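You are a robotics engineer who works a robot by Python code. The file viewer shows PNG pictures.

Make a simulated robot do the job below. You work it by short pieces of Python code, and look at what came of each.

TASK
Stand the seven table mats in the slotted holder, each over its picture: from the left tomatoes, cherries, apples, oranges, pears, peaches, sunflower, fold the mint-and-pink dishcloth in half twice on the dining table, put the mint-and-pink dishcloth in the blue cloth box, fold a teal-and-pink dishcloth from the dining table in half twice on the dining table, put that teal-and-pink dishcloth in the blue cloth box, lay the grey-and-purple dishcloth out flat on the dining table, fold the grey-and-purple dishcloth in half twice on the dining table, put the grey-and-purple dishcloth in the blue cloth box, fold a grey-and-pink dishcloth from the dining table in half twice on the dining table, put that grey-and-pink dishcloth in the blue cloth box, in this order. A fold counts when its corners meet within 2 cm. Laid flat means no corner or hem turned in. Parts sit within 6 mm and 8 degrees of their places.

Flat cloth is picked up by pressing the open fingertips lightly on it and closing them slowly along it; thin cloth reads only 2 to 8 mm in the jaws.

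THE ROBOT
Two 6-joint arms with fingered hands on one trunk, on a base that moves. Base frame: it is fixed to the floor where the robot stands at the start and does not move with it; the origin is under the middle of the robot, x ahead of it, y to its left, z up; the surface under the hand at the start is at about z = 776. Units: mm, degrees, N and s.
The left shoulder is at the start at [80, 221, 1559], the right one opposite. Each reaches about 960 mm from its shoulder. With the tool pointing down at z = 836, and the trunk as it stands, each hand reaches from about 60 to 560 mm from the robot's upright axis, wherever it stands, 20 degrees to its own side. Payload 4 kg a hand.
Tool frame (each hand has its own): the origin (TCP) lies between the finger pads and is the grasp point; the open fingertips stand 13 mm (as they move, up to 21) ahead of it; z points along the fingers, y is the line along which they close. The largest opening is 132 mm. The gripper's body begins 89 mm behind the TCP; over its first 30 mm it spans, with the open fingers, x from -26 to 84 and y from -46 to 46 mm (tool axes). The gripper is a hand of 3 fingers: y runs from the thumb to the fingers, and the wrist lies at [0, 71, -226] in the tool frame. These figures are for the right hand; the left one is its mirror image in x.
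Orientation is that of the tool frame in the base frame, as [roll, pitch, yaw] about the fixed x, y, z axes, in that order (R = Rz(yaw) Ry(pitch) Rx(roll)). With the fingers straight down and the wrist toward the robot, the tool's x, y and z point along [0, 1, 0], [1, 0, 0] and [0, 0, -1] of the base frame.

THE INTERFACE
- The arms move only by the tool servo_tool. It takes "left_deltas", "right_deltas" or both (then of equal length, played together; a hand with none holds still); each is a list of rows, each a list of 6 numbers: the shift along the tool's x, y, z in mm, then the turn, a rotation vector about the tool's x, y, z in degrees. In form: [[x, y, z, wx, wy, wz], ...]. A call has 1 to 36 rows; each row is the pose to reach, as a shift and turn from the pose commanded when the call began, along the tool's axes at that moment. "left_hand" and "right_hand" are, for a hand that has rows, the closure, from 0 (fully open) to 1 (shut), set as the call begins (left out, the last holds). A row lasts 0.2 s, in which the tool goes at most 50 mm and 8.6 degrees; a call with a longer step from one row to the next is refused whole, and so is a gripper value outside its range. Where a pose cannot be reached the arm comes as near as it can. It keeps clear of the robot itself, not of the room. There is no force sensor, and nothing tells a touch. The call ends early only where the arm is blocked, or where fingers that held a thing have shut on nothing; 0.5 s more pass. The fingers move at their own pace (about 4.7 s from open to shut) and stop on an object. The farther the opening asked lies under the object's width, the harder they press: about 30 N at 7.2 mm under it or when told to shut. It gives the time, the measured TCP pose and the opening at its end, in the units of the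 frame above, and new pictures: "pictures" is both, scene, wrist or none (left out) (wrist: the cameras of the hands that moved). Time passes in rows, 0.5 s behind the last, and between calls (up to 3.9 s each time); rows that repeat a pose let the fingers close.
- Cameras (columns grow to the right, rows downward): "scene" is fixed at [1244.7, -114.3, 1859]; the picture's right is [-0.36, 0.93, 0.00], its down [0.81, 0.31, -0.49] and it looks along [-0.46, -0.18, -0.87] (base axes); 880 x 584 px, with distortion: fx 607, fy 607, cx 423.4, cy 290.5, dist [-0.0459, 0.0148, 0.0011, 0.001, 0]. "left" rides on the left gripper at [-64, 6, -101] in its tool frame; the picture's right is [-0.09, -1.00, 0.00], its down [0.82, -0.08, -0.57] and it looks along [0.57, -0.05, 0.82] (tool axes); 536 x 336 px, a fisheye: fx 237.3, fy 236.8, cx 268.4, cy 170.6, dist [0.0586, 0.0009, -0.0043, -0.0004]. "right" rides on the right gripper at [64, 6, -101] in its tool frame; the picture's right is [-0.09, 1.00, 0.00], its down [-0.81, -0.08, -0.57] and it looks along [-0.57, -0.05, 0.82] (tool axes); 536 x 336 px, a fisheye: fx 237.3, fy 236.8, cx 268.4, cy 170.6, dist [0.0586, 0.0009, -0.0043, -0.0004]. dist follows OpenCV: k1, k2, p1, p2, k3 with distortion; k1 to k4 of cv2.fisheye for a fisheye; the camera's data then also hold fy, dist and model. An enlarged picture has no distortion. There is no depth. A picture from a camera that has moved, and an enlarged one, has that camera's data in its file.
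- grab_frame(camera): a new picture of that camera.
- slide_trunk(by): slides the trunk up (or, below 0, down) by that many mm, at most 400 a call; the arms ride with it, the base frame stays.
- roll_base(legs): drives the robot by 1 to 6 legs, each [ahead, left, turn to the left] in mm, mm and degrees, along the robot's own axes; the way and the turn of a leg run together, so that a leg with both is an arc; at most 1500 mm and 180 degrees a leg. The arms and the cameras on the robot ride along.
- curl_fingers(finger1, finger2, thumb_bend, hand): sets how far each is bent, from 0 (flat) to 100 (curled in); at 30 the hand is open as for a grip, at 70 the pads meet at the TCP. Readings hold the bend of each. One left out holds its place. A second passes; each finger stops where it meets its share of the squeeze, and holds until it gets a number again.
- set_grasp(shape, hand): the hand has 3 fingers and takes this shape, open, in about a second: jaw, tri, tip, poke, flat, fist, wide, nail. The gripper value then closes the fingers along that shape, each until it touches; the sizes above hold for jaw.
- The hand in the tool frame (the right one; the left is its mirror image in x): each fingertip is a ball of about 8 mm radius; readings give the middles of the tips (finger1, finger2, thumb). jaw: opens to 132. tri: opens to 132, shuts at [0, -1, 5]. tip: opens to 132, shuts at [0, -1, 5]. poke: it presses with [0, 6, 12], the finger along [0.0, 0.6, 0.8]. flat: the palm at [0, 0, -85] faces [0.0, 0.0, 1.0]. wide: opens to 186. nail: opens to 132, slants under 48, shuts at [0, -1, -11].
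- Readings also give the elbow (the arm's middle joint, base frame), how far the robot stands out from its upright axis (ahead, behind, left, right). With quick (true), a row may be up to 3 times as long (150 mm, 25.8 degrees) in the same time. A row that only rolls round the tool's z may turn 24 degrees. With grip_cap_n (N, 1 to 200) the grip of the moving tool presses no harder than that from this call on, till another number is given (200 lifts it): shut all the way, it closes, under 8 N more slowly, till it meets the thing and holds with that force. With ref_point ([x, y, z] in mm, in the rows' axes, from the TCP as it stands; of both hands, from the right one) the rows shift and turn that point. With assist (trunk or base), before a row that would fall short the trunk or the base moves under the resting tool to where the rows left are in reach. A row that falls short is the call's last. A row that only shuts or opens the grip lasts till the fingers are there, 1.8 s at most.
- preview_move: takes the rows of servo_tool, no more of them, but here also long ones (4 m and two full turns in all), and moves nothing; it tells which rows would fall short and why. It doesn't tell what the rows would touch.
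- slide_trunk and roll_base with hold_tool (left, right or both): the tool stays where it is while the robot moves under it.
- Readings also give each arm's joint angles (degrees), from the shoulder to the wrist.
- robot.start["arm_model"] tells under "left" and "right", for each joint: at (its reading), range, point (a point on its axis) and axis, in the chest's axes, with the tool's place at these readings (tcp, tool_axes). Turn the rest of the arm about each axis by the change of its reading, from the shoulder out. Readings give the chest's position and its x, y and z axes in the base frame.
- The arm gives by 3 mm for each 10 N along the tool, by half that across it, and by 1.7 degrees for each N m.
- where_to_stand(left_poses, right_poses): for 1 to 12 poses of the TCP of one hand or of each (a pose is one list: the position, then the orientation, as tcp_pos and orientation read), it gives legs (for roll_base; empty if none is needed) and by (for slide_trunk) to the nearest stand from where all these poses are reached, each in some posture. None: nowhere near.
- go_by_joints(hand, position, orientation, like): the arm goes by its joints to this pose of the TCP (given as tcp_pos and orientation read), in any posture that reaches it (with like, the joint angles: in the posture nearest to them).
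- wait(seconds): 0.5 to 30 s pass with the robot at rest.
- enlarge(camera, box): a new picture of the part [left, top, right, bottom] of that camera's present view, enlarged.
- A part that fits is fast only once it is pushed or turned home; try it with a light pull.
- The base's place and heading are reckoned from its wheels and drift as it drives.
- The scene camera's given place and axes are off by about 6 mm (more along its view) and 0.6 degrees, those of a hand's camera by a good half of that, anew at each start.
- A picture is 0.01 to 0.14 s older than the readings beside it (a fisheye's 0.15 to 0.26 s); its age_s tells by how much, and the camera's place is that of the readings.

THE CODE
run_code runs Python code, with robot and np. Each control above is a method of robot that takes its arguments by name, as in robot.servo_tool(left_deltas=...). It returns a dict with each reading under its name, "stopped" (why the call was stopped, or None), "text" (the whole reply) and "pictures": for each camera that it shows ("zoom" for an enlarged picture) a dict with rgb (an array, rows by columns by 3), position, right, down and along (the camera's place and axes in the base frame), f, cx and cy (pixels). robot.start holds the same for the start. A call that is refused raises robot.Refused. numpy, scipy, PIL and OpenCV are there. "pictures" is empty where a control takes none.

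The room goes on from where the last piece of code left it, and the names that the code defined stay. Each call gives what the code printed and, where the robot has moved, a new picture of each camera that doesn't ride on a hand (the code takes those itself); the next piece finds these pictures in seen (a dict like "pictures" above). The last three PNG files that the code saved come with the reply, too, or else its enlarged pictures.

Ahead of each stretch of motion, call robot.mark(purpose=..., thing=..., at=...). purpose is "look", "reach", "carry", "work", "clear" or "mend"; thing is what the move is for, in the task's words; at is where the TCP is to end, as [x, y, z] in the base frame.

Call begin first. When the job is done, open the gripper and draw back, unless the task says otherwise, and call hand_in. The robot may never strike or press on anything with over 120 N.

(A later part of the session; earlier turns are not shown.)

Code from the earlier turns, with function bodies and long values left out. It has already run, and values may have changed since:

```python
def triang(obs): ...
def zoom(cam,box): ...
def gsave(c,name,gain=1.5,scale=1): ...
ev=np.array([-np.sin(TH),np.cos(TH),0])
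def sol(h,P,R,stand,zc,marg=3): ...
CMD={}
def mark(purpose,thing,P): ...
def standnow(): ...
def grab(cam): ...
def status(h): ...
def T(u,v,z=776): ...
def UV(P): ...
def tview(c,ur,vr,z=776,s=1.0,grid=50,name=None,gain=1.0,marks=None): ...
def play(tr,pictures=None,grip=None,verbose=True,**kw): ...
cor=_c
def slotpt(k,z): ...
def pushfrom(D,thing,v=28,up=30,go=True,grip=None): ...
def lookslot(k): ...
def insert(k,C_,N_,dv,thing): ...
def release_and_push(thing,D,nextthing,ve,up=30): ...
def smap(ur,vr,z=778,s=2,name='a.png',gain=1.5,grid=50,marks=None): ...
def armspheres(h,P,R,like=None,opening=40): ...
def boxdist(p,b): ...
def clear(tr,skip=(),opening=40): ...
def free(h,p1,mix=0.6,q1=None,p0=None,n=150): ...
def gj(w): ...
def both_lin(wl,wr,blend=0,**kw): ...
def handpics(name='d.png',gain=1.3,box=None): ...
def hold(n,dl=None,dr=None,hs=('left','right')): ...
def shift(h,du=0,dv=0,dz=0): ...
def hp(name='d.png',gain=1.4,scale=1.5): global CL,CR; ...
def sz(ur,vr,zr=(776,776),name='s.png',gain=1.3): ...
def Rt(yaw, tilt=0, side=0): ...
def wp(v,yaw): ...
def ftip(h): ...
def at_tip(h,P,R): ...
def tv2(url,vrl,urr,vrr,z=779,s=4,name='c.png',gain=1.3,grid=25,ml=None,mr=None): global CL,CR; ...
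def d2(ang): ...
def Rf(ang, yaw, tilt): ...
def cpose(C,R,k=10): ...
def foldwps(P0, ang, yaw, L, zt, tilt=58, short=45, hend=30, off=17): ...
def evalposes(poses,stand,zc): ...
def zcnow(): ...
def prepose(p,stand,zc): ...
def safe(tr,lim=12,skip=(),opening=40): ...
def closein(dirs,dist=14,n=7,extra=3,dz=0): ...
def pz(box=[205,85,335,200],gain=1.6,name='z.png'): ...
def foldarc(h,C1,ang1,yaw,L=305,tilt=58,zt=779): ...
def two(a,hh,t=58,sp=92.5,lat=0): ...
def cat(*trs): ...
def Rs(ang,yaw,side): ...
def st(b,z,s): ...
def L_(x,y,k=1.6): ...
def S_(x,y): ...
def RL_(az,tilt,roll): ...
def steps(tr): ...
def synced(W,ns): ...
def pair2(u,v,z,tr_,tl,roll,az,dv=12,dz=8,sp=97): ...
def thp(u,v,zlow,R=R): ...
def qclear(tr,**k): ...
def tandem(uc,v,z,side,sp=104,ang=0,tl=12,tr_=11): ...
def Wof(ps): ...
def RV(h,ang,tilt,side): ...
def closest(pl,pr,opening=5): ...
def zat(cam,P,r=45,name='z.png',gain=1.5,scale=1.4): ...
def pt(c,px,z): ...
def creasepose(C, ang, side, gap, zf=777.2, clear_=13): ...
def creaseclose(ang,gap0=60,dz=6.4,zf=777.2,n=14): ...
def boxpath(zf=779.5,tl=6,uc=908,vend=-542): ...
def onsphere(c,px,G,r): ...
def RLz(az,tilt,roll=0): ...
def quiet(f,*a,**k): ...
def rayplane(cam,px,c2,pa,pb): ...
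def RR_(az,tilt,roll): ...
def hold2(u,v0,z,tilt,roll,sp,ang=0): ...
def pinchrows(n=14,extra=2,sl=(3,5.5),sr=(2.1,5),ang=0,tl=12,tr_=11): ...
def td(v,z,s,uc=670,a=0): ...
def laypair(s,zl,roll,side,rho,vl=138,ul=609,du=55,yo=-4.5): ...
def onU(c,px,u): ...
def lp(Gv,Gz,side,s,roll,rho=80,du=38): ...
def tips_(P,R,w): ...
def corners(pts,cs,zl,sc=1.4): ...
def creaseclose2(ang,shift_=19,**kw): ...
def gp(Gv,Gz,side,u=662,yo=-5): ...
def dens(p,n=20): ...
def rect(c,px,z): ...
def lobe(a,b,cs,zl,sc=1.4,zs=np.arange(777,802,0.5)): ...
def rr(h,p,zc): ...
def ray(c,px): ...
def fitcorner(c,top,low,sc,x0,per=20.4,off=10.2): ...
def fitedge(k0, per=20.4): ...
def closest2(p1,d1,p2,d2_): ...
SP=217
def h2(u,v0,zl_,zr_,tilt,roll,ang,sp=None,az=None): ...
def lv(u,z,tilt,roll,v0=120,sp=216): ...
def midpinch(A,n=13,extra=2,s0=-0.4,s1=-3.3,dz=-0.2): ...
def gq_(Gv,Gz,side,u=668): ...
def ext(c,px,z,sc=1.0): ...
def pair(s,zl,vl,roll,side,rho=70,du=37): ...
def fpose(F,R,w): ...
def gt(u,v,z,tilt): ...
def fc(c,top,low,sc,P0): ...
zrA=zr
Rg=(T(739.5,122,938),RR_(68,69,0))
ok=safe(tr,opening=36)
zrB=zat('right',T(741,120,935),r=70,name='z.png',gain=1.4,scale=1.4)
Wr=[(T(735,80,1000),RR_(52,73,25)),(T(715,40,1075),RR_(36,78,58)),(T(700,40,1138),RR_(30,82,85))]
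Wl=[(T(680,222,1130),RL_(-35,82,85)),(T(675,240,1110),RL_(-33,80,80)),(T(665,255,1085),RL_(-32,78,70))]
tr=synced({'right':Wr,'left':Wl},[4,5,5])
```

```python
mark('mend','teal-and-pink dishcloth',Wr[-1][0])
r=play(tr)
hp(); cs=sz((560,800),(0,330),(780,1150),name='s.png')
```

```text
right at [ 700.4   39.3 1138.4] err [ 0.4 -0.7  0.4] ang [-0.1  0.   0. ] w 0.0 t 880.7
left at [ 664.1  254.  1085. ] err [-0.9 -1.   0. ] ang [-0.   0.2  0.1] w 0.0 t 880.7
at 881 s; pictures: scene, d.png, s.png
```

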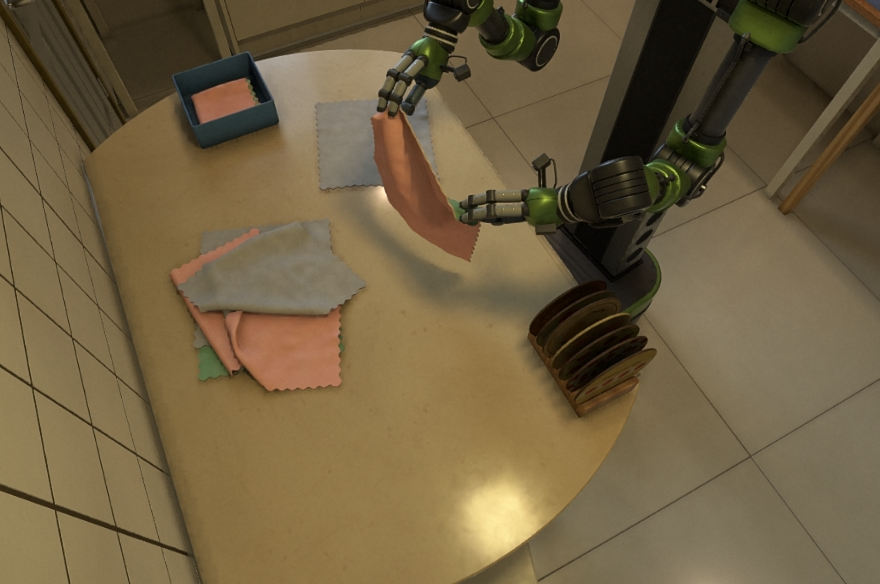

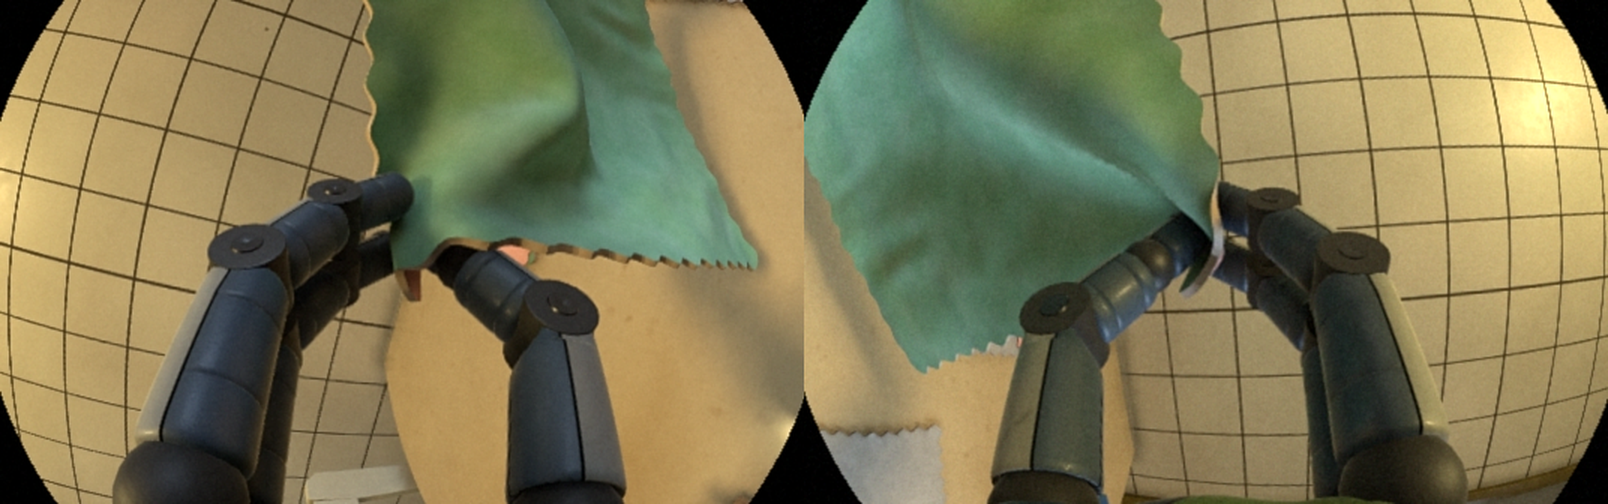

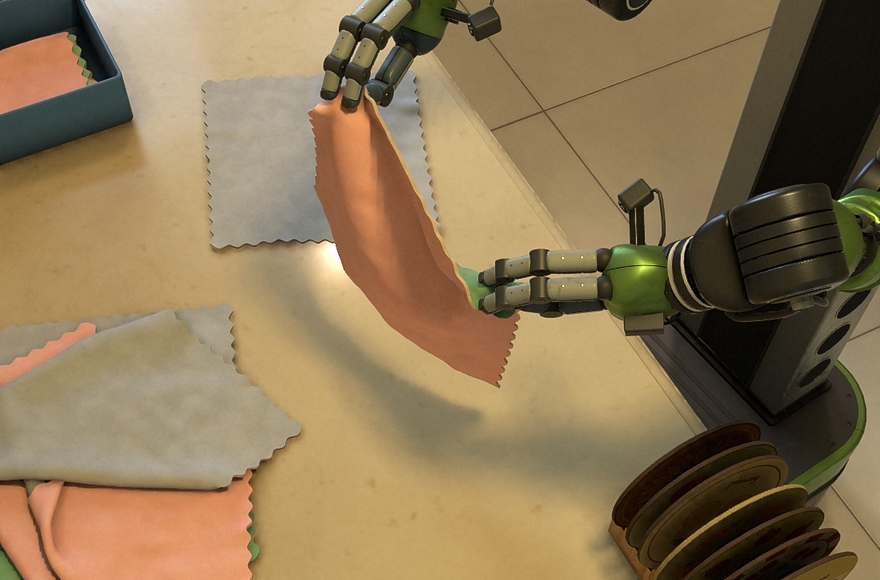

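```python
Wl=[(T(655,255,1065),RL_(-32,76,55)),(T(600,270,1020),RL_(-36,72,28)),(T(560,235,965),RL_(-40,68,0))]
Wr=[(T(700,46,1140),RR_(31,82,85)),(T(700,60,1142),RR_(35,82,85)),(T(700,72,1142),RR_(38,82,85))]
tr=synced({'left':Wl,'right':Wr},[5,5,5]); ok=safe(tr,opening=40); print(ok)
mark('mend','teal-and-pink dishcloth corner',Wl[-1][0])
if ok: r=play(tr,grip={'left':gj(40)})
```

```text
unreachable left [ 621.   268.7 1039.5]
clear: {'col left': 57, 'mats left': 21}
False
at 881 s; pictures: none, as the robot has not moved
```

```python
hp(); cs=sz((560,800),(-30,260),(780,1150),name='s.png')
```

```text
at 882 s; pictures: d.png, s.png
```

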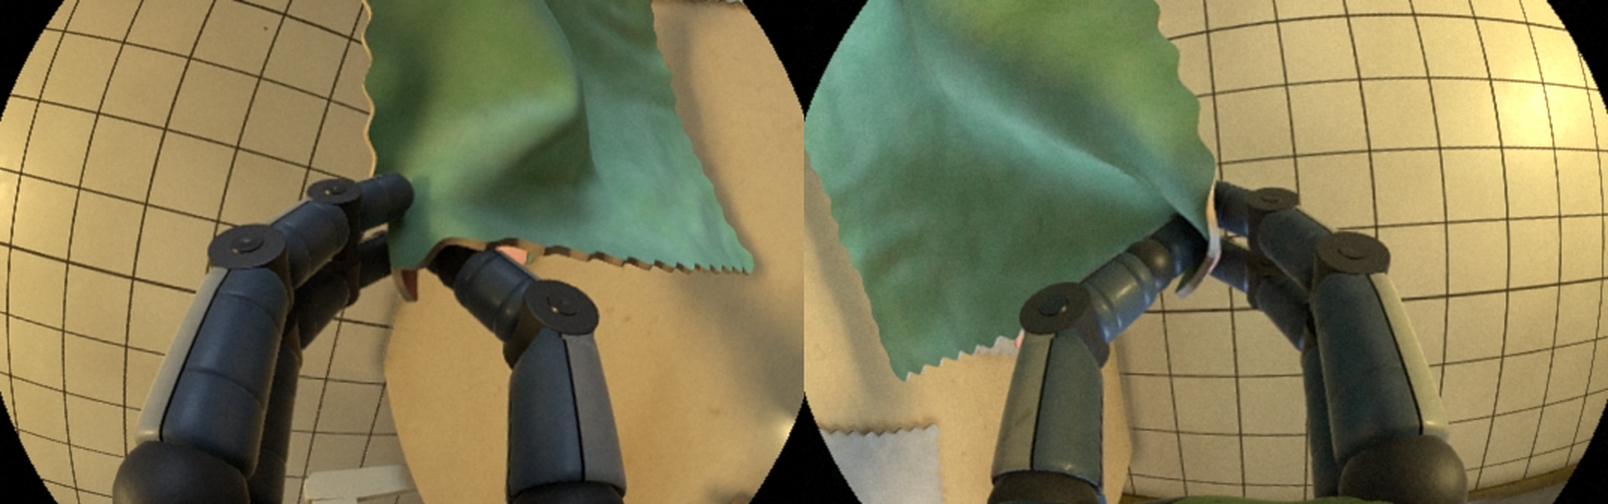

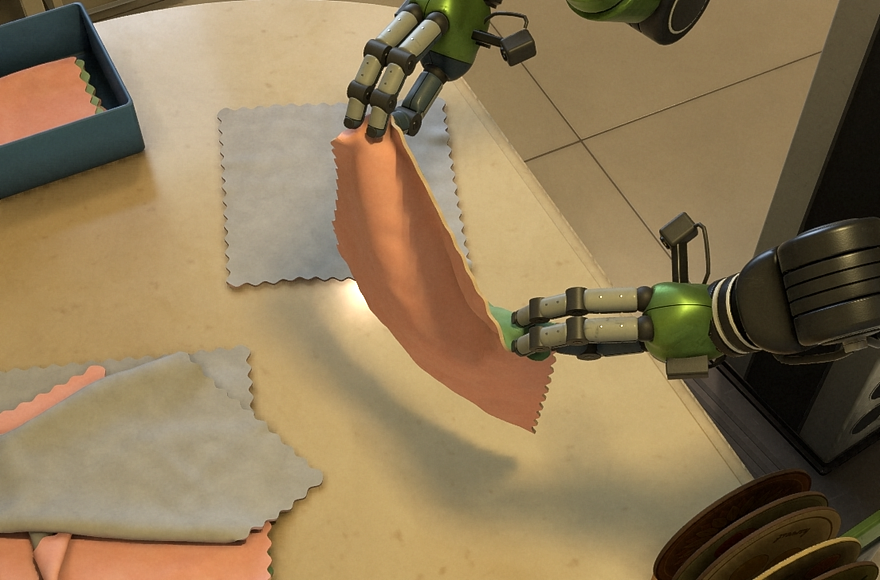

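```python
Wl=[(T(652,255,1066),RL_(-28,77,55)),(T(600,250,1020),RL_(-22,73,28)),(T(555,205,968),RL_(-28,68,0))]
tr=synced({'left':Wl,'right':Wr},[5,5,5]); ok=safe(tr,opening=40); print(ok)
mark('mend','teal-and-pink dishcloth corner',Wl[-1][0])
if ok:
    r=play(tr,grip={'left':gj(40)})
```

```text
clear: {'col left': 11, 'mats left': 30}
False
at 882 s; pictures: none, as the robot has not moved
```

```python
for P,az,tl in [((555,205,968),-28,68),((570,215,968),-28,64),((580,230,965),-30,62),((590,230,965),-35,62),((600,240,965),-40,60),((640,180,945),-45,62),((650,200,945),-45,62),((620,160,945),-45,62)]:
    p=(T(*P),RL_(az,tl,0)); q=sol('left',*p,standnow(),zcnow())
    print(P,az,tl,None if q is None else np.round(q)); 
    if q is not None: clear({'left':[p]},opening=40)
```

```text
(555, 205, 968) -28 68 [ 15. -18. 123.  74. -97.  28.]
clear: {'col left': 11, 'mats left': 30}
(570, 215, 968) -28 64 [ 15. -14. 122.  72. -99.  33.]
clear: {'col left': 28, 'mats left': 39}
(580, 230, 965) -30 62 [  17.  -11.  119.   72. -104.   34.]
clear: {'col left': 47, 'mats left': 42}
(590, 230, 965) -35 62 [  17.   -6.  115.   73. -108.   33.]
clear: {'mats left': 42}
(600, 240, 965) -40 60 None
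(640, 180, 945) -45 62 [   8.    3.  102.   72. -108.   28.]
clear: {'mats left': 23}
(650, 200, 945) -45 62 [  10.    5.   99.   72. -110.   27.]
clear: {'mats left': 22}
(620, 160, 945) -45 62 [   6.   -1.  106.   72. -106.   30.]
clear: {'mats left': 27}
at 882 s; pictures: none, as the robot has not moved
```

```python
Wl=[(T(652,255,1066),RL_(-28,77,55)),(T(612,252,1020),RL_(-24,70,28)),(T(585,228,970),RL_(-31,62,0))]
Wr=[(T(704,46,1140),RR_(31,82,85)),(T(716,58,1142),RR_(35,82,85)),(T(725,68,1142),RR_(38,82,85))]
tr=synced({'left':Wl,'right':Wr},[5,5,5]); ok=safe(tr,opening=40); print(ok)
mark('mend','teal-and-pink dishcloth corner',Wl[-1][0])
if ok:
    r=play(tr,grip={'left':gj(40)})
```

```text
clear: {'col left': 55, 'mats left': 47}
True
left at [584.2 227.7 970.3] err [-0.8 -0.3  0.3] ang [-0.1  0.2  0.1] w 39.8 t 885.5
right at [ 725.3   67.2 1141.6] err [ 0.3 -0.8 -0.4] ang [ 0.2 -0.1 -0. ] w 0.0 t 885.5
at 886 s; pictures: scene
```

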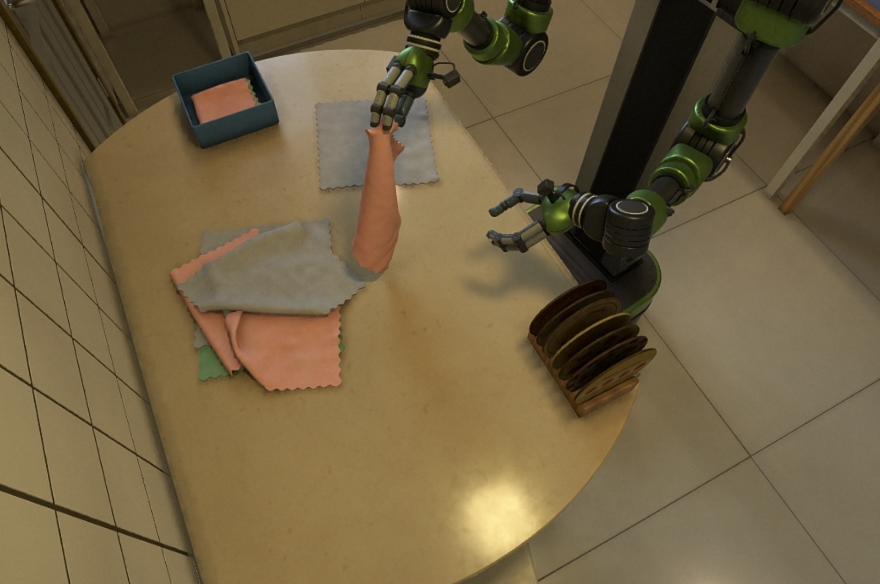

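```python
hp(); cs=sz((560,800),(-30,260),(780,1150),name='s.png')
```

```text
at 888 s; pictures: d.png, s.png
```

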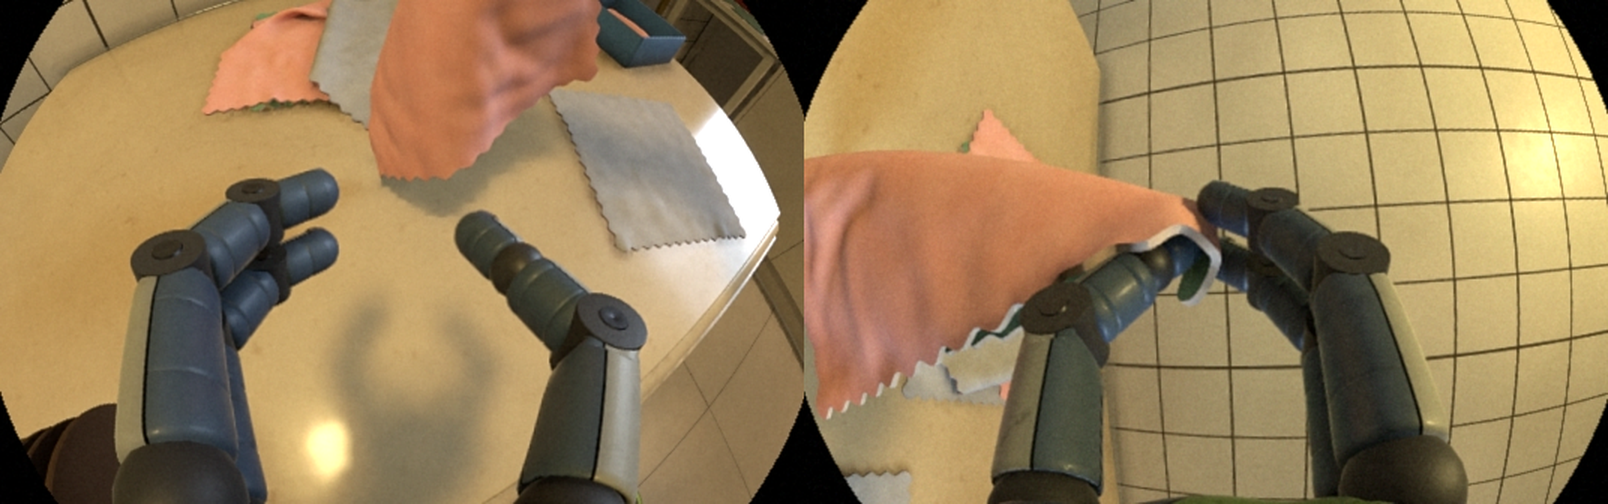

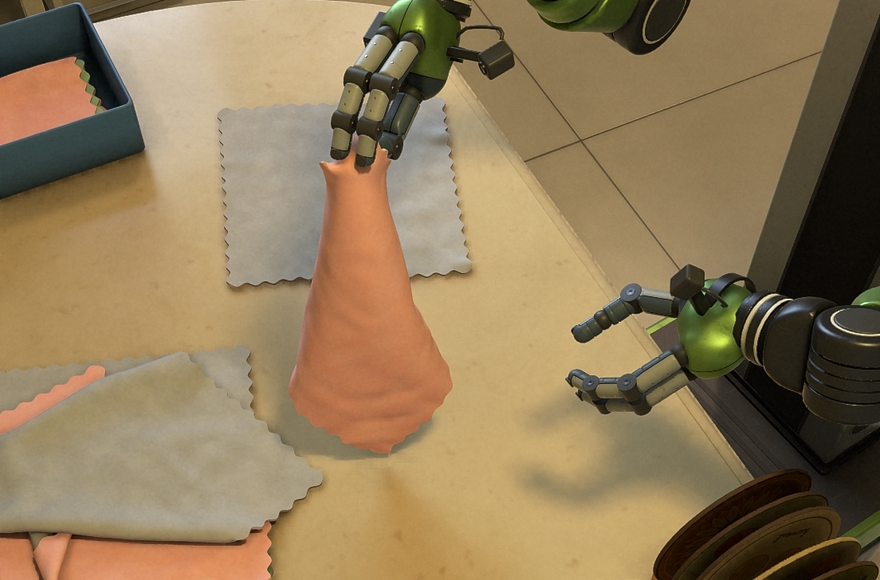

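```python
zl=zat('left',T(690,-10,925),r=70,name='z.png',gain=1.4,scale=1.4)
for az in (-15,-30,-45):
    p=(T(715,100,1148),RR_(az,82,85)); q=sol('right',*p,standnow(),zcnow())
    pl=(T(560,120,945),RL_(8,68,0)); pl2=(T(635,115,935),RL_(8,68,0))
    print(az,None if q is None else np.round(q),closest(pl,p,40) if q is not None else '',closest(pl2,p,40) if q is not None else '')
    if q is not None: clear({'right':[p],'left':[pl]},opening=40)
```

```text
-15 [ -41.   20.  116.  -36. -106.   46.] (47, 6, 3, 47, 47) (49, 6, 3, 49, 49)
clear: {'arms': 46}
-30 [ -43.   26.  105.  -44. -111.   59.] (24, 6, 3, 24, 24) (19, 6, 3, 19, 19)
clear: {'arms': 24}
-45 None
at 892 s; pictures: z.png
```

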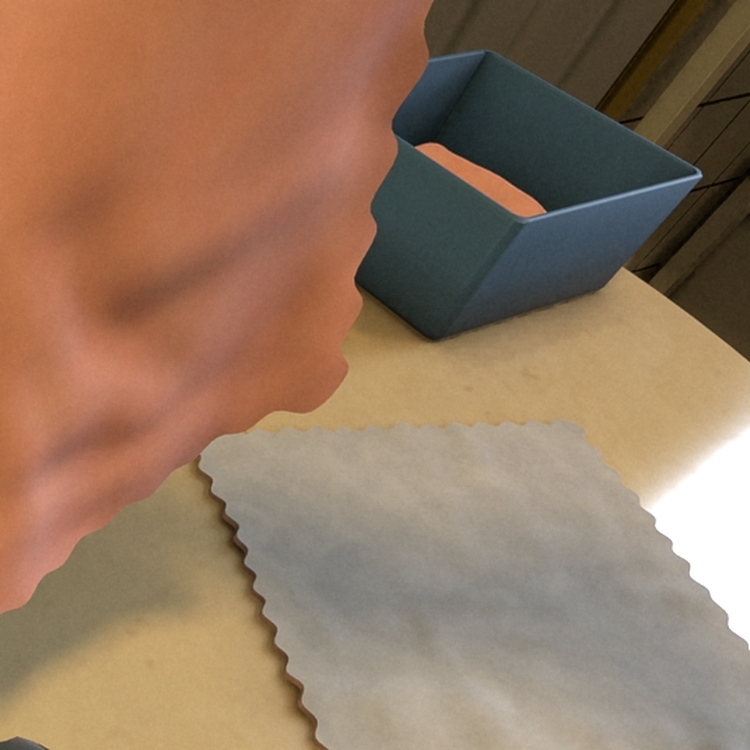

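```python
fc(zl,[(348,368),(362,300),(377,225),(397,148)],[(310,412),(235,432),(172,478),(115,515)],1.4,T(690,-10,925))
for az in (-15,-22):
  for P in [(715,60,1148),(740,60,1148),(740,100,1148)]:
    p=(T(*P),RR_(az,82,85)); q=sol('right',*p,standnow(),zcnow())
    for a2 in (0,20,35):
        pl2=(T(P[0]-85,P[1]-25,935),RL_(a2,68,0)); ql=sol('left',*pl2,standnow(),zcnow())
        print(az,P,a2,q is not None,None if ql is None else np.round(ql),closest(pl2,p,40) if q is not None and ql is not None else '')
```

```text
(np.float64(3.08), [657.0, 11.0, 938.0], [0.07, 0.5, 0.86], [0.2, 0.84, -0.51], 76)
(np.float64(5.03), [634.0, 54.0, 961.0], [0.7, -0.63, 0.34], [0.55, 0.18, -0.81], 18)
(np.float64(25.04), [724.0, -111.0, 868.0], [0.22, 0.28, 0.94], [0.16, 0.94, -0.31], 80)
(np.float64(26.82), [732.0, -123.0, 862.0], [0.19, 0.28, 0.94], [0.14, 0.94, -0.31], 81)
(np.float64(62.1), [1071.0, -817.0, 484.0], [0.6, 0.19, 0.78], [0.54, 0.62, -0.57], 49)
-15 (715, 60, 1148) 0 True [-39. -12. 112.  21. -29.  83.] (28, 6, 3, 28, 28)
-15 (715, 60, 1148) 20 True [-51.  -6. 107. -38. -34. 144.] (-34, 6, 3, -34, -34)
-15 (715, 60, 1148) 35 True [-56.   1.  99. -57. -49. 165.] (-48, 6, 3, -48, -48)
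-15 (740, 60, 1148) 0 True [-37.  -9. 109.  25. -30.  79.] (30, 6, 3, 30, 30)
-15 (740, 60, 1148) 20 True [-48.  -3. 104. -35. -33. 140.] (-29, 6, 3, -29, -29)
-15 (740, 60, 1148) 35 True [-54.   4.  96. -56. -47. 163.] (-39, 6, 3, -39, -39)
-15 (740, 100, 1148) 0 True [-31. -11. 112.  35. -33.  68.] (42, 6, 3, 42, 42)
-15 (740, 100, 1148) 20 True [-43.  -7. 108. -27. -30. 132.] (-19, 6, 3, -19, -19)
-15 (740, 100, 1148) 35 True [-50.  -1. 101. -52. -44. 159.] (-37, 6, 3, -37, -37)
-22 (715, 60, 1148) 0 True [-39. -12. 112.  21. -29.  83.] (13, 6, 3, 13, 13)
-22 (715, 60, 1148) 20 True [-51.  -6. 107. -38. -34. 144.] (-44, 6, 3, -44, -44)
-22 (715, 60, 1148) 35 True [-56.   1.  99. -57. -49. 165.] (-47, 6, 3, -47, -47)
-22 (740, 60, 1148) 0 True [-37.  -9. 109.  25. -30.  79.] (15, 6, 3, 15, 15)
-22 (740, 60, 1148) 20 True [-48.  -3. 104. -35. -33. 140.] (-38, 6, 3, -38, -38)
-22 (740, 60, 1148) 35 True [-54.   4.  96. -56. -47. 163.] (-38, 6, 3, -38, -38)
-22 (740, 100, 1148) 0 True [-31. -11. 112.  35. -33.  68.] (28, 6, 3, 28, 28)
-22 (740, 100, 1148) 20 True [-43.  -7. 108. -27. -30. 132.] (-27, 6, 3, -27, -27)
-22 (740, 100, 1148) 35 True [-50.  -1. 101. -52. -44. 159.] (-36, 6, 3, -36, -36)
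at 892 s; pictures: none, as the robot has not moved
```

```python
Wr=[(T(728,90,1147),RR_(14,82,85)),(T(730,112,1148),RR_(-12,82,85))]
Wl=[(T(572,175,962),RL_(-18,65,0)),(T(566,118,958),RL_(-2,68,0))]
tr=synced({'left':Wl,'right':Wr},[6,6]); ok=safe(tr,opening=40); print(ok)
mark('reach','teal-and-pink dishcloth corner',Wl[-1][0])
if ok: r=play(tr)
```

```text
clear: {'col left': 21, 'mats left': 41}
True
left at [565.6 117.7 958.6] err [-0.4 -0.3  0.6] ang [-0.2 -0.  -0.3] w 39.8 t 894.8
right at [ 729.6  111.7 1148.2] err [-0.4 -0.3  0.2] ang [ 0.1 -0.2  0.1] w 0.0 t 894.8
at 895 s; pictures: scene
```

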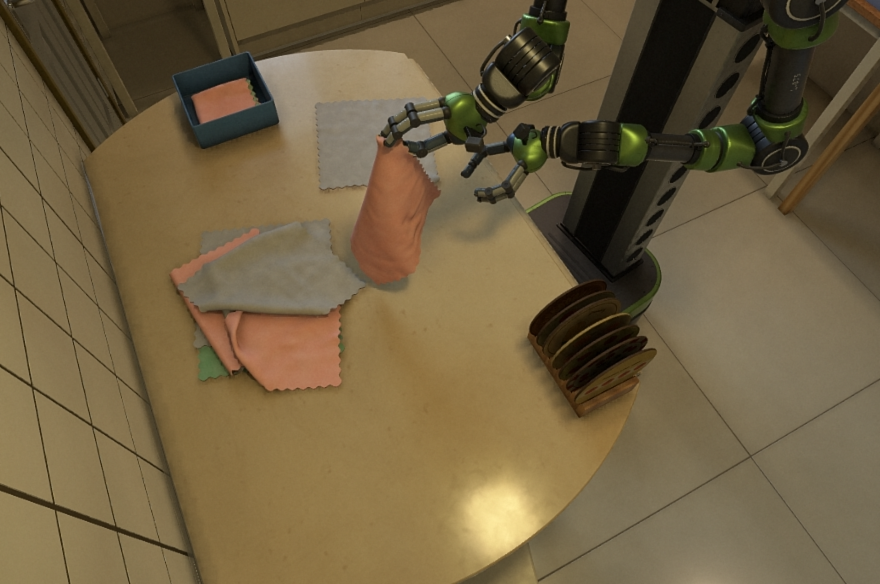

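```python
hp(); cs=sz((560,800),(0,260),(860,1000),name='s.png')
```

```text
at 897 s; pictures: d.png, s.png
```

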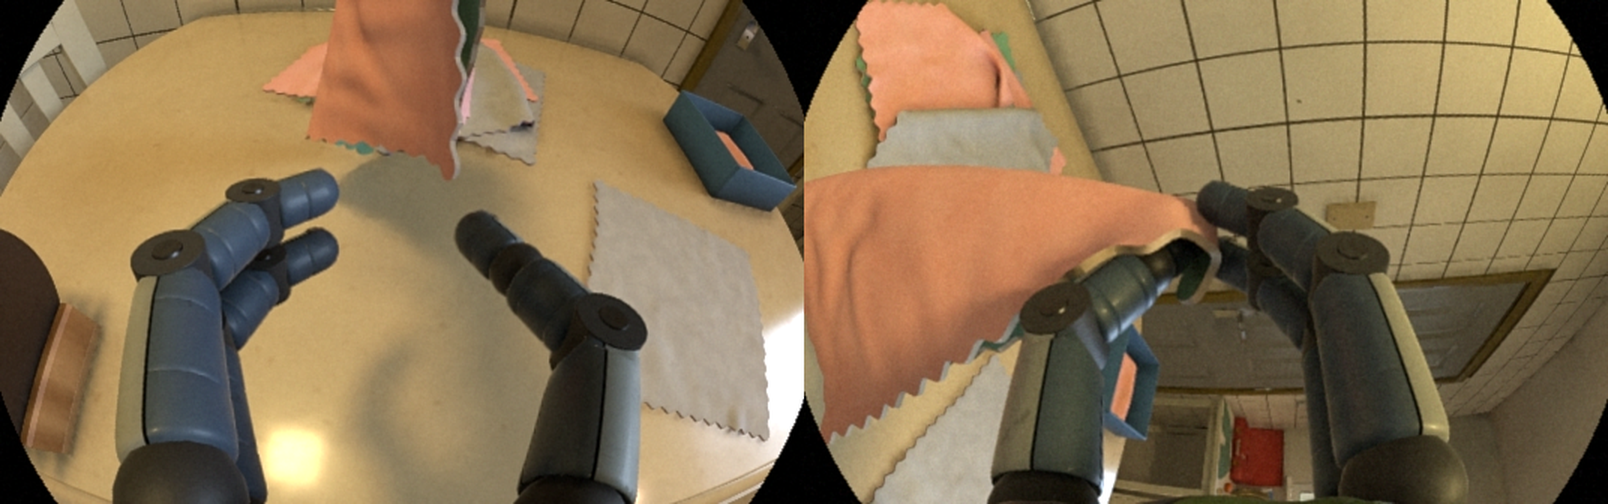

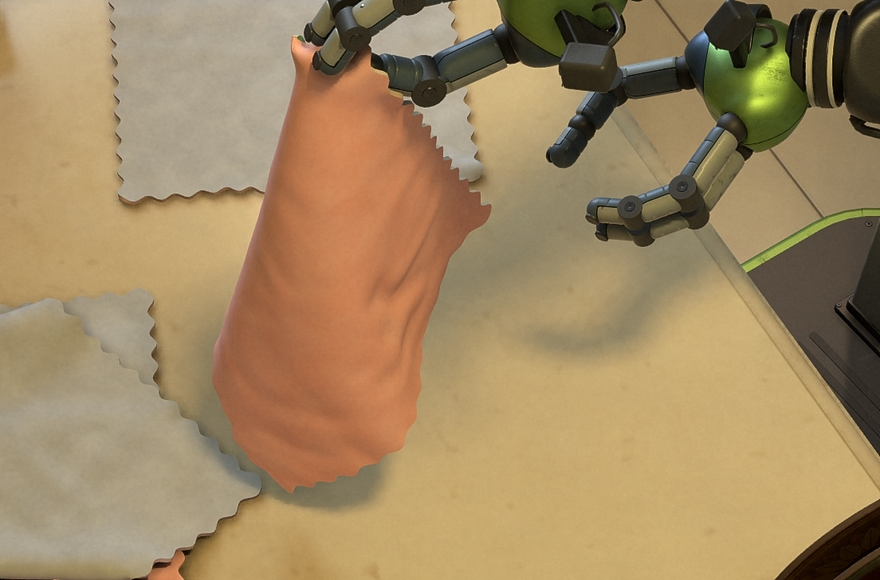

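```python
cs=sz((620,700),(60,140),(900,980),name='s.png',gain=1.5)
zl=zoom('left',[250,30,350,130]); gsave(zl,'z.png',1.5,1.4); zl=cor(zl,'left')
```

```text
at 899 s; pictures: s.png, z.png
```

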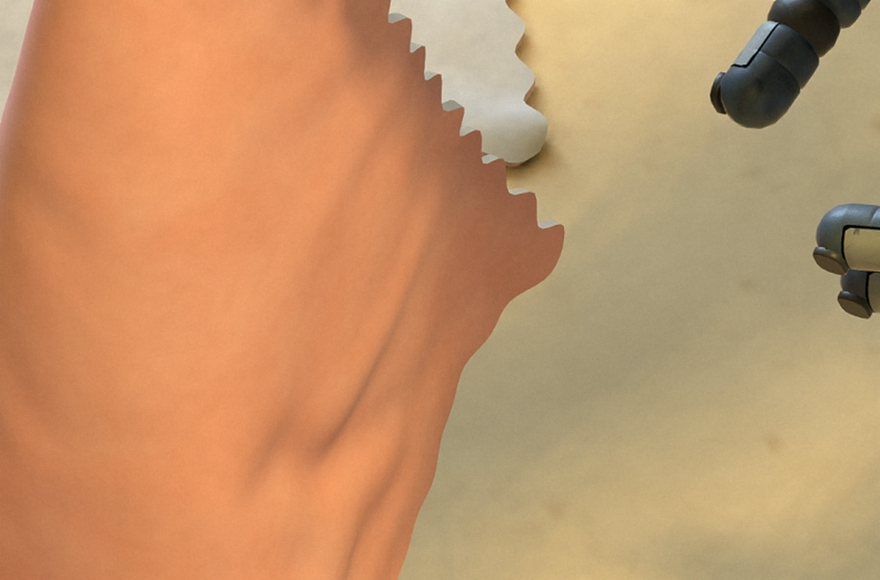

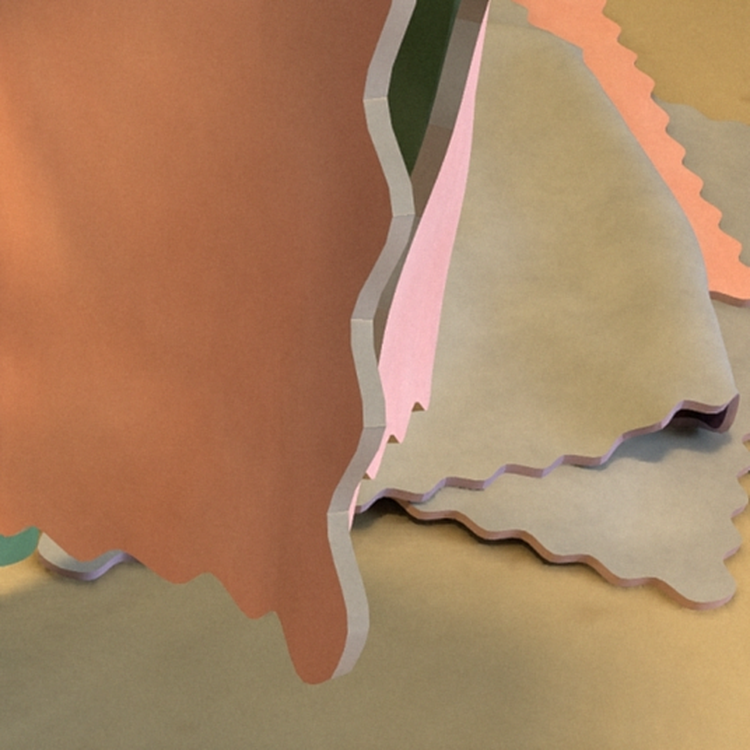

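```python
for nm,a,b in [('lobe',(563,227),(347,635)),('2',(534,193),(363,428)),('3',(504,162),(393,217)),('lobe low',(540,283),(312,684)),('low2',(492,335),(255,617))]:
    P,res=triang([(cs,np.array(a,float)),(zl,np.array(b)/1.4)]); print(nm,UV(P).round(1),np.round(res,1))
fc(zl,[(347,635),(363,428),(393,217)],[(312,684),(255,617),(180,583),(95,560)],1.4,T(650,100,945))
c=grab('right'); gsave(c,'d.png',1.5,2)
```

```text
lobe [622.4  91.9 937.5] [1. 1.]
2 [631.9  93.8 957.7] [1. 1.]
3 [640.9  94.3 975.1] [1.4 1.4]
lobe low [629.6  93.3 921.8] [1.7 1.7]
low2 [646.1  99.3 917. ] [1.7 1.7]
(np.float64(7.7), [618.0, 89.0, 931.0], [0.41, 0.1, 0.91], [0.83, 0.38, -0.41], 25)
(np.float64(10.39), [617.0, 93.0, 934.0], [0.78, -0.06, 0.62], [-0.55, 0.42, 0.73], 143)
(np.float64(51.86), [921.0, 22.0, 695.0], [0.54, 0.07, 0.84], [-0.07, 1.0, -0.04], 94)
at 899 s; pictures: d.png
```

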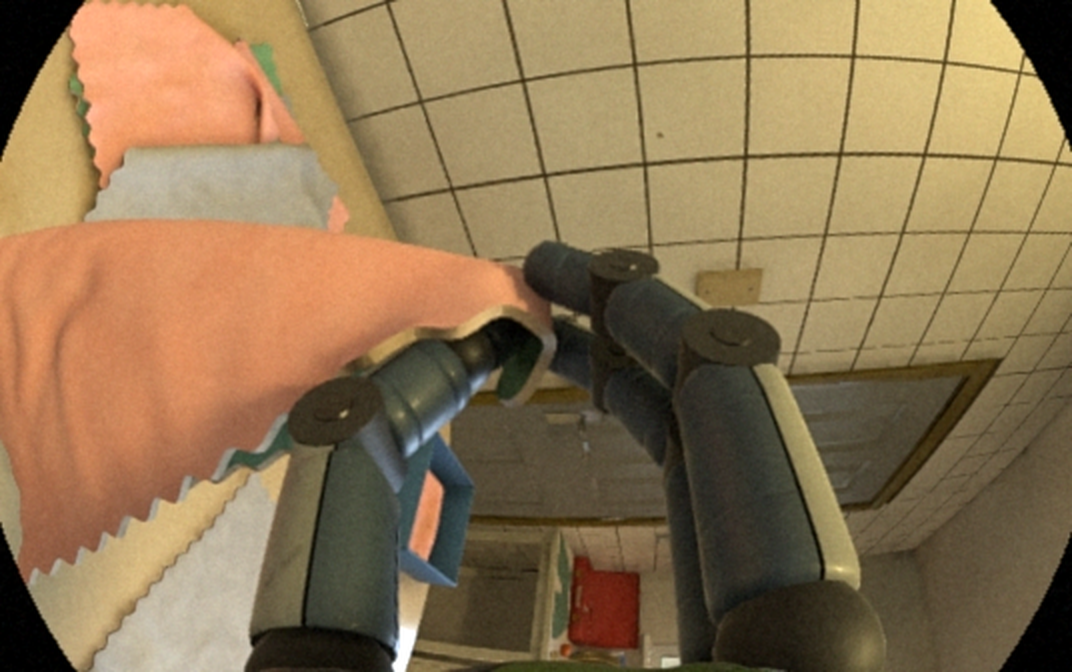

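```python
Lg=(T(636,97,941),RL_(2,66,0)); print(tips_(*Lg,32))
tr=synced({'left':[(T(600,93,953),RL_(0,67,0)),Lg]},[3,3]); ok=safe(tr,opening=36); print(ok)
mark('reach','teal-and-pink dishcloth corner',Lg[0])
if ok: r=play(tr,grip={'left':gj(32)})
zl=zat('left',T(640,97,940),r=70,name='z.png',gain=1.6,scale=1.4)
```

```text
[array([634.8, 121. , 928. ]), array([644.6, 121.3, 949.9]), array([640.5,  72.1, 939.4])]
clear: {'arms': 39}
True
left at [634.9  96.8 940.9] err [-1.1 -0.2 -0.1] ang [ 0.  -0.2  0.2] w 32.2 t 900.7
at 901 s; pictures: scene, z.png
```

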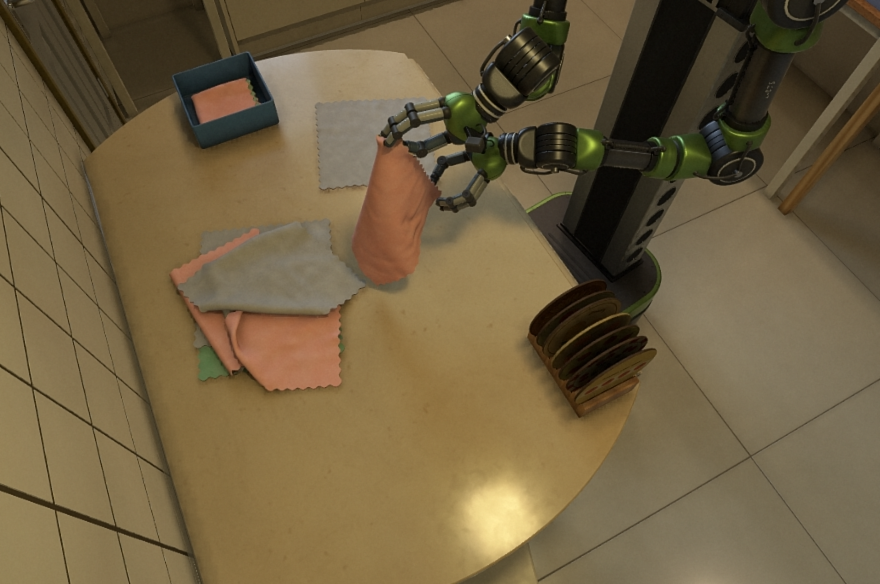

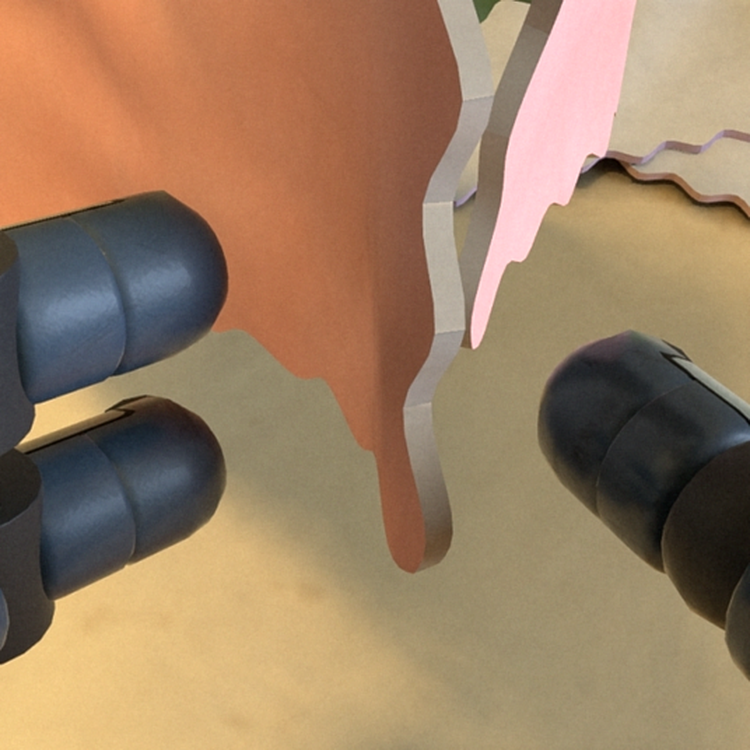

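```python
r=play({'left':[(CMD['left'][0]-1.0*ev*min(1,i/3),CMD['left'][1]) for i in range(8)]},grip={'left':1},grip_cap_n=10); status('left')
zl=zat('left',T(640,97,940),r=70,name='z.png',gain=1.6,scale=1.4)
print(SP if 'SP' in globals() else None)
```

```text
left at [635.3  95.6 941.8] err [-0.7 -0.4  0.8] ang [ 0.  -0.2  0.2] w 0.0 t 904.5
left tips [[-11.3, 7.4, 5.7], [12.2, 7.8, 6.0], [1.0, -4.5, 5.4]] low z [941.9 920.2 929.7] bend [70.0, 70.0, 70.0]
217
at 905 s; pictures: scene, z.png
```

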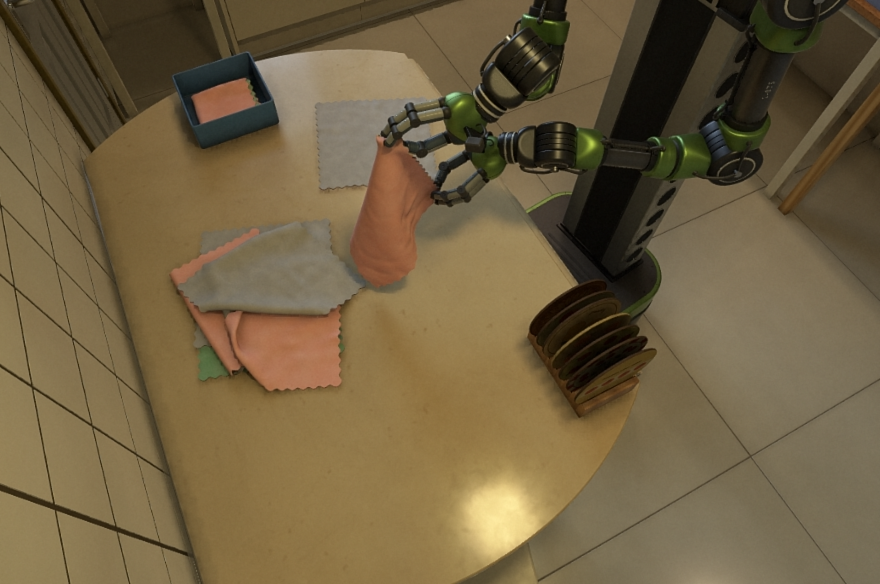

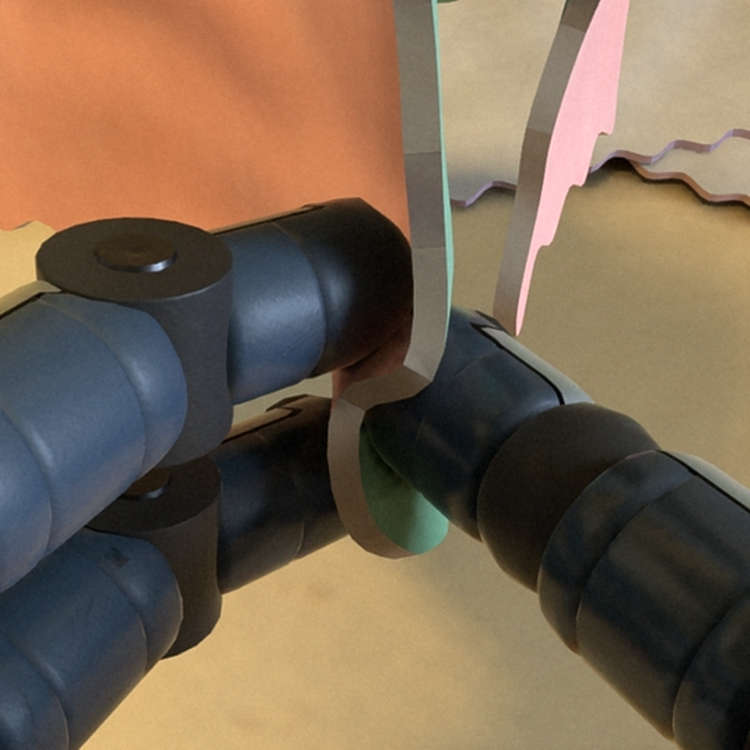

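```python
SP=226
H=hold2(596,140,1056,76,80,SP)
Wl=[(T(618,160,975),RL_(0,70,25)),(T(603,222,1022),RL_(0,74,56)),H[0]]
Wr=[(T(690,75,1125),RR_(-6,81,84)),(T(635,40,1088),RR_(-2,78,82)),H[1]]
tr=synced({'left':Wl,'right':Wr},[5,5,5]); ok=safe(tr,opening=10); print(ok)
print([round(np.linalg.norm(a[0]-b[0])) for a,b in zip(tr['left'],tr['right'])])
mark('work','teal-and-pink dishcloth',H[0][0])
if ok: r=play(tr)
```

```text
clear: {'col left': 43, 'arms': 30}
True
[224, 216, 205, 195, 188, 184, 183, 186, 192, 198, 206, 214, 221, 225, 226]
left at [ 595.5  251.7 1056.5] err [-0.5 -1.3  0.5] ang [-0.2  0.  -0.1] w 0.0 t 908.1
right at [ 596.3   26.5 1056.2] err [ 0.3 -0.5  0.2] ang [ 0.1  0.1 -0.2] w 0.0 t 908.1
at 908 s; pictures: scene
```

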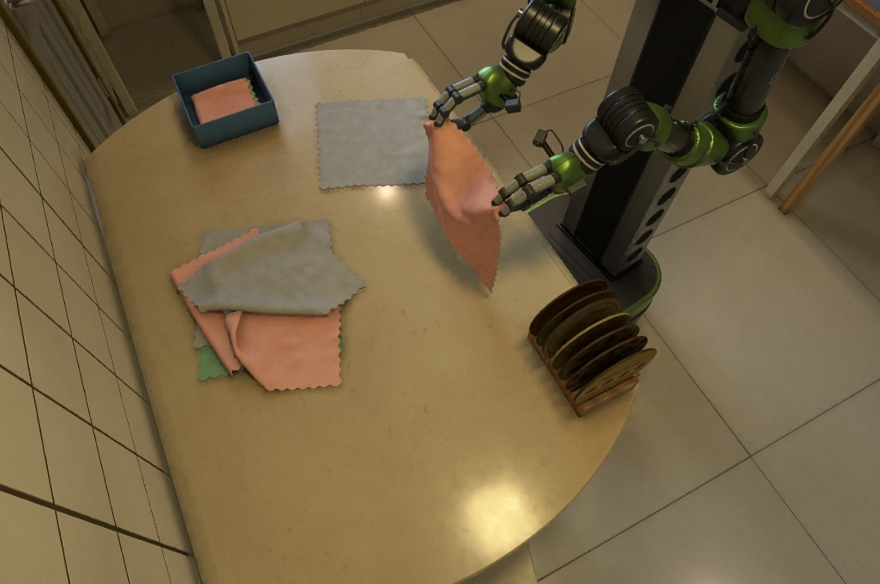

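```python
hp(); cs=sz((540,720),(-20,300),(780,1060),name='s.png')
```

```text
at 910 s; pictures: d.png, s.png
```

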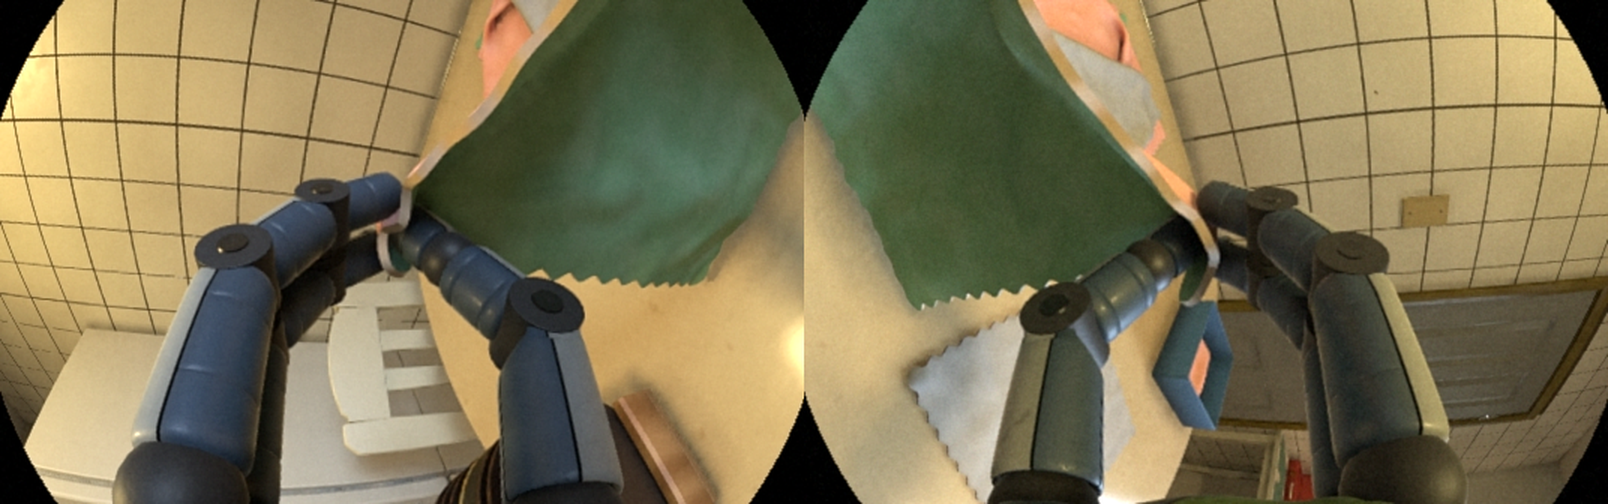

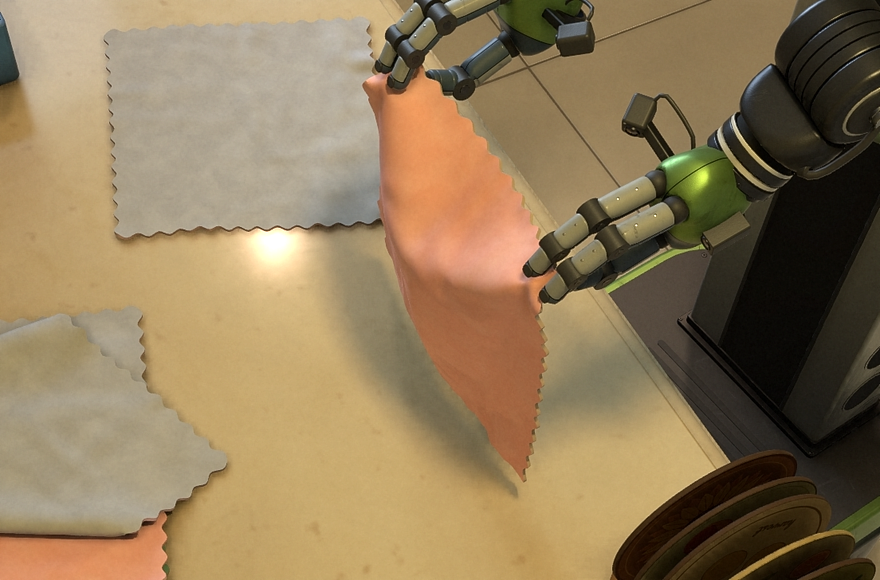

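```python
SP=230
ps=[hold2(u,140,z,t,ro,SP) for u,z,t,ro in [(584,1040,76,80),(625,1014,75,79),(655,992,74,78),(700,947,72,76),(738,905,70,74)]]
tr=synced(Wof(ps),[2,3,2,4,4]); ok=safe(tr,opening=10); print(ok)
mark('work','teal-and-pink dishcloth',ps[-1][0][0])
if ok: r=play(tr)
```

```text
clear: {'col left': 40, 'arms': 55}
True
left at [737.3 254.2 905.9] err [-0.7 -0.8  0.9] ang [-0.1  0.1  0.2] w 0.0 t 913.5
right at [738.   24.4 905.5] err [ 0.  -0.6  0.5] ang [-0.1  0.2  0.1] w 0.0 t 913.5
at 914 s; pictures: scene
```

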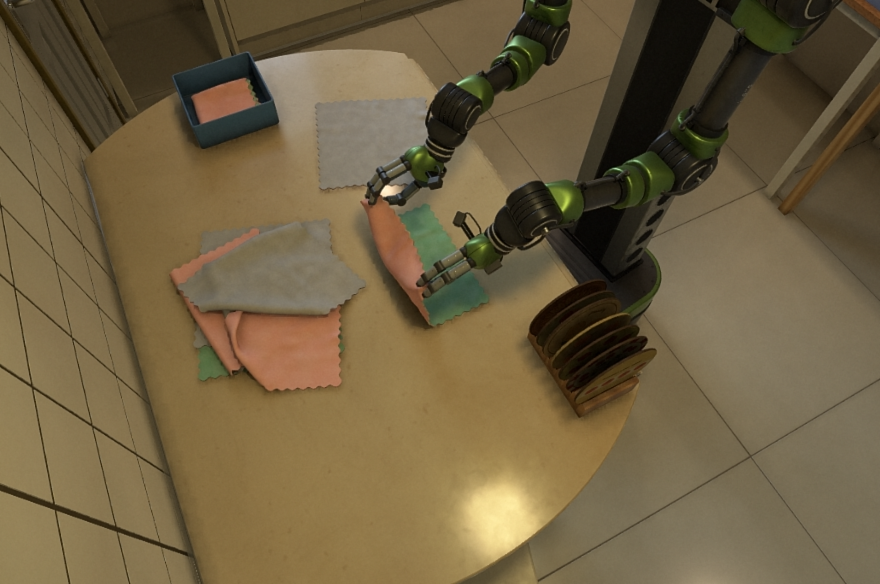

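```python
hp(); cs=sz((560,800),(-30,310),(776,910),name='s.png')
tview(cs,(540,800),(-40,320),z=778,s=3,grid=20,name='t.png',gain=1.3);
```

```text
at 916 s; pictures: d.png, s.png, t.png
```

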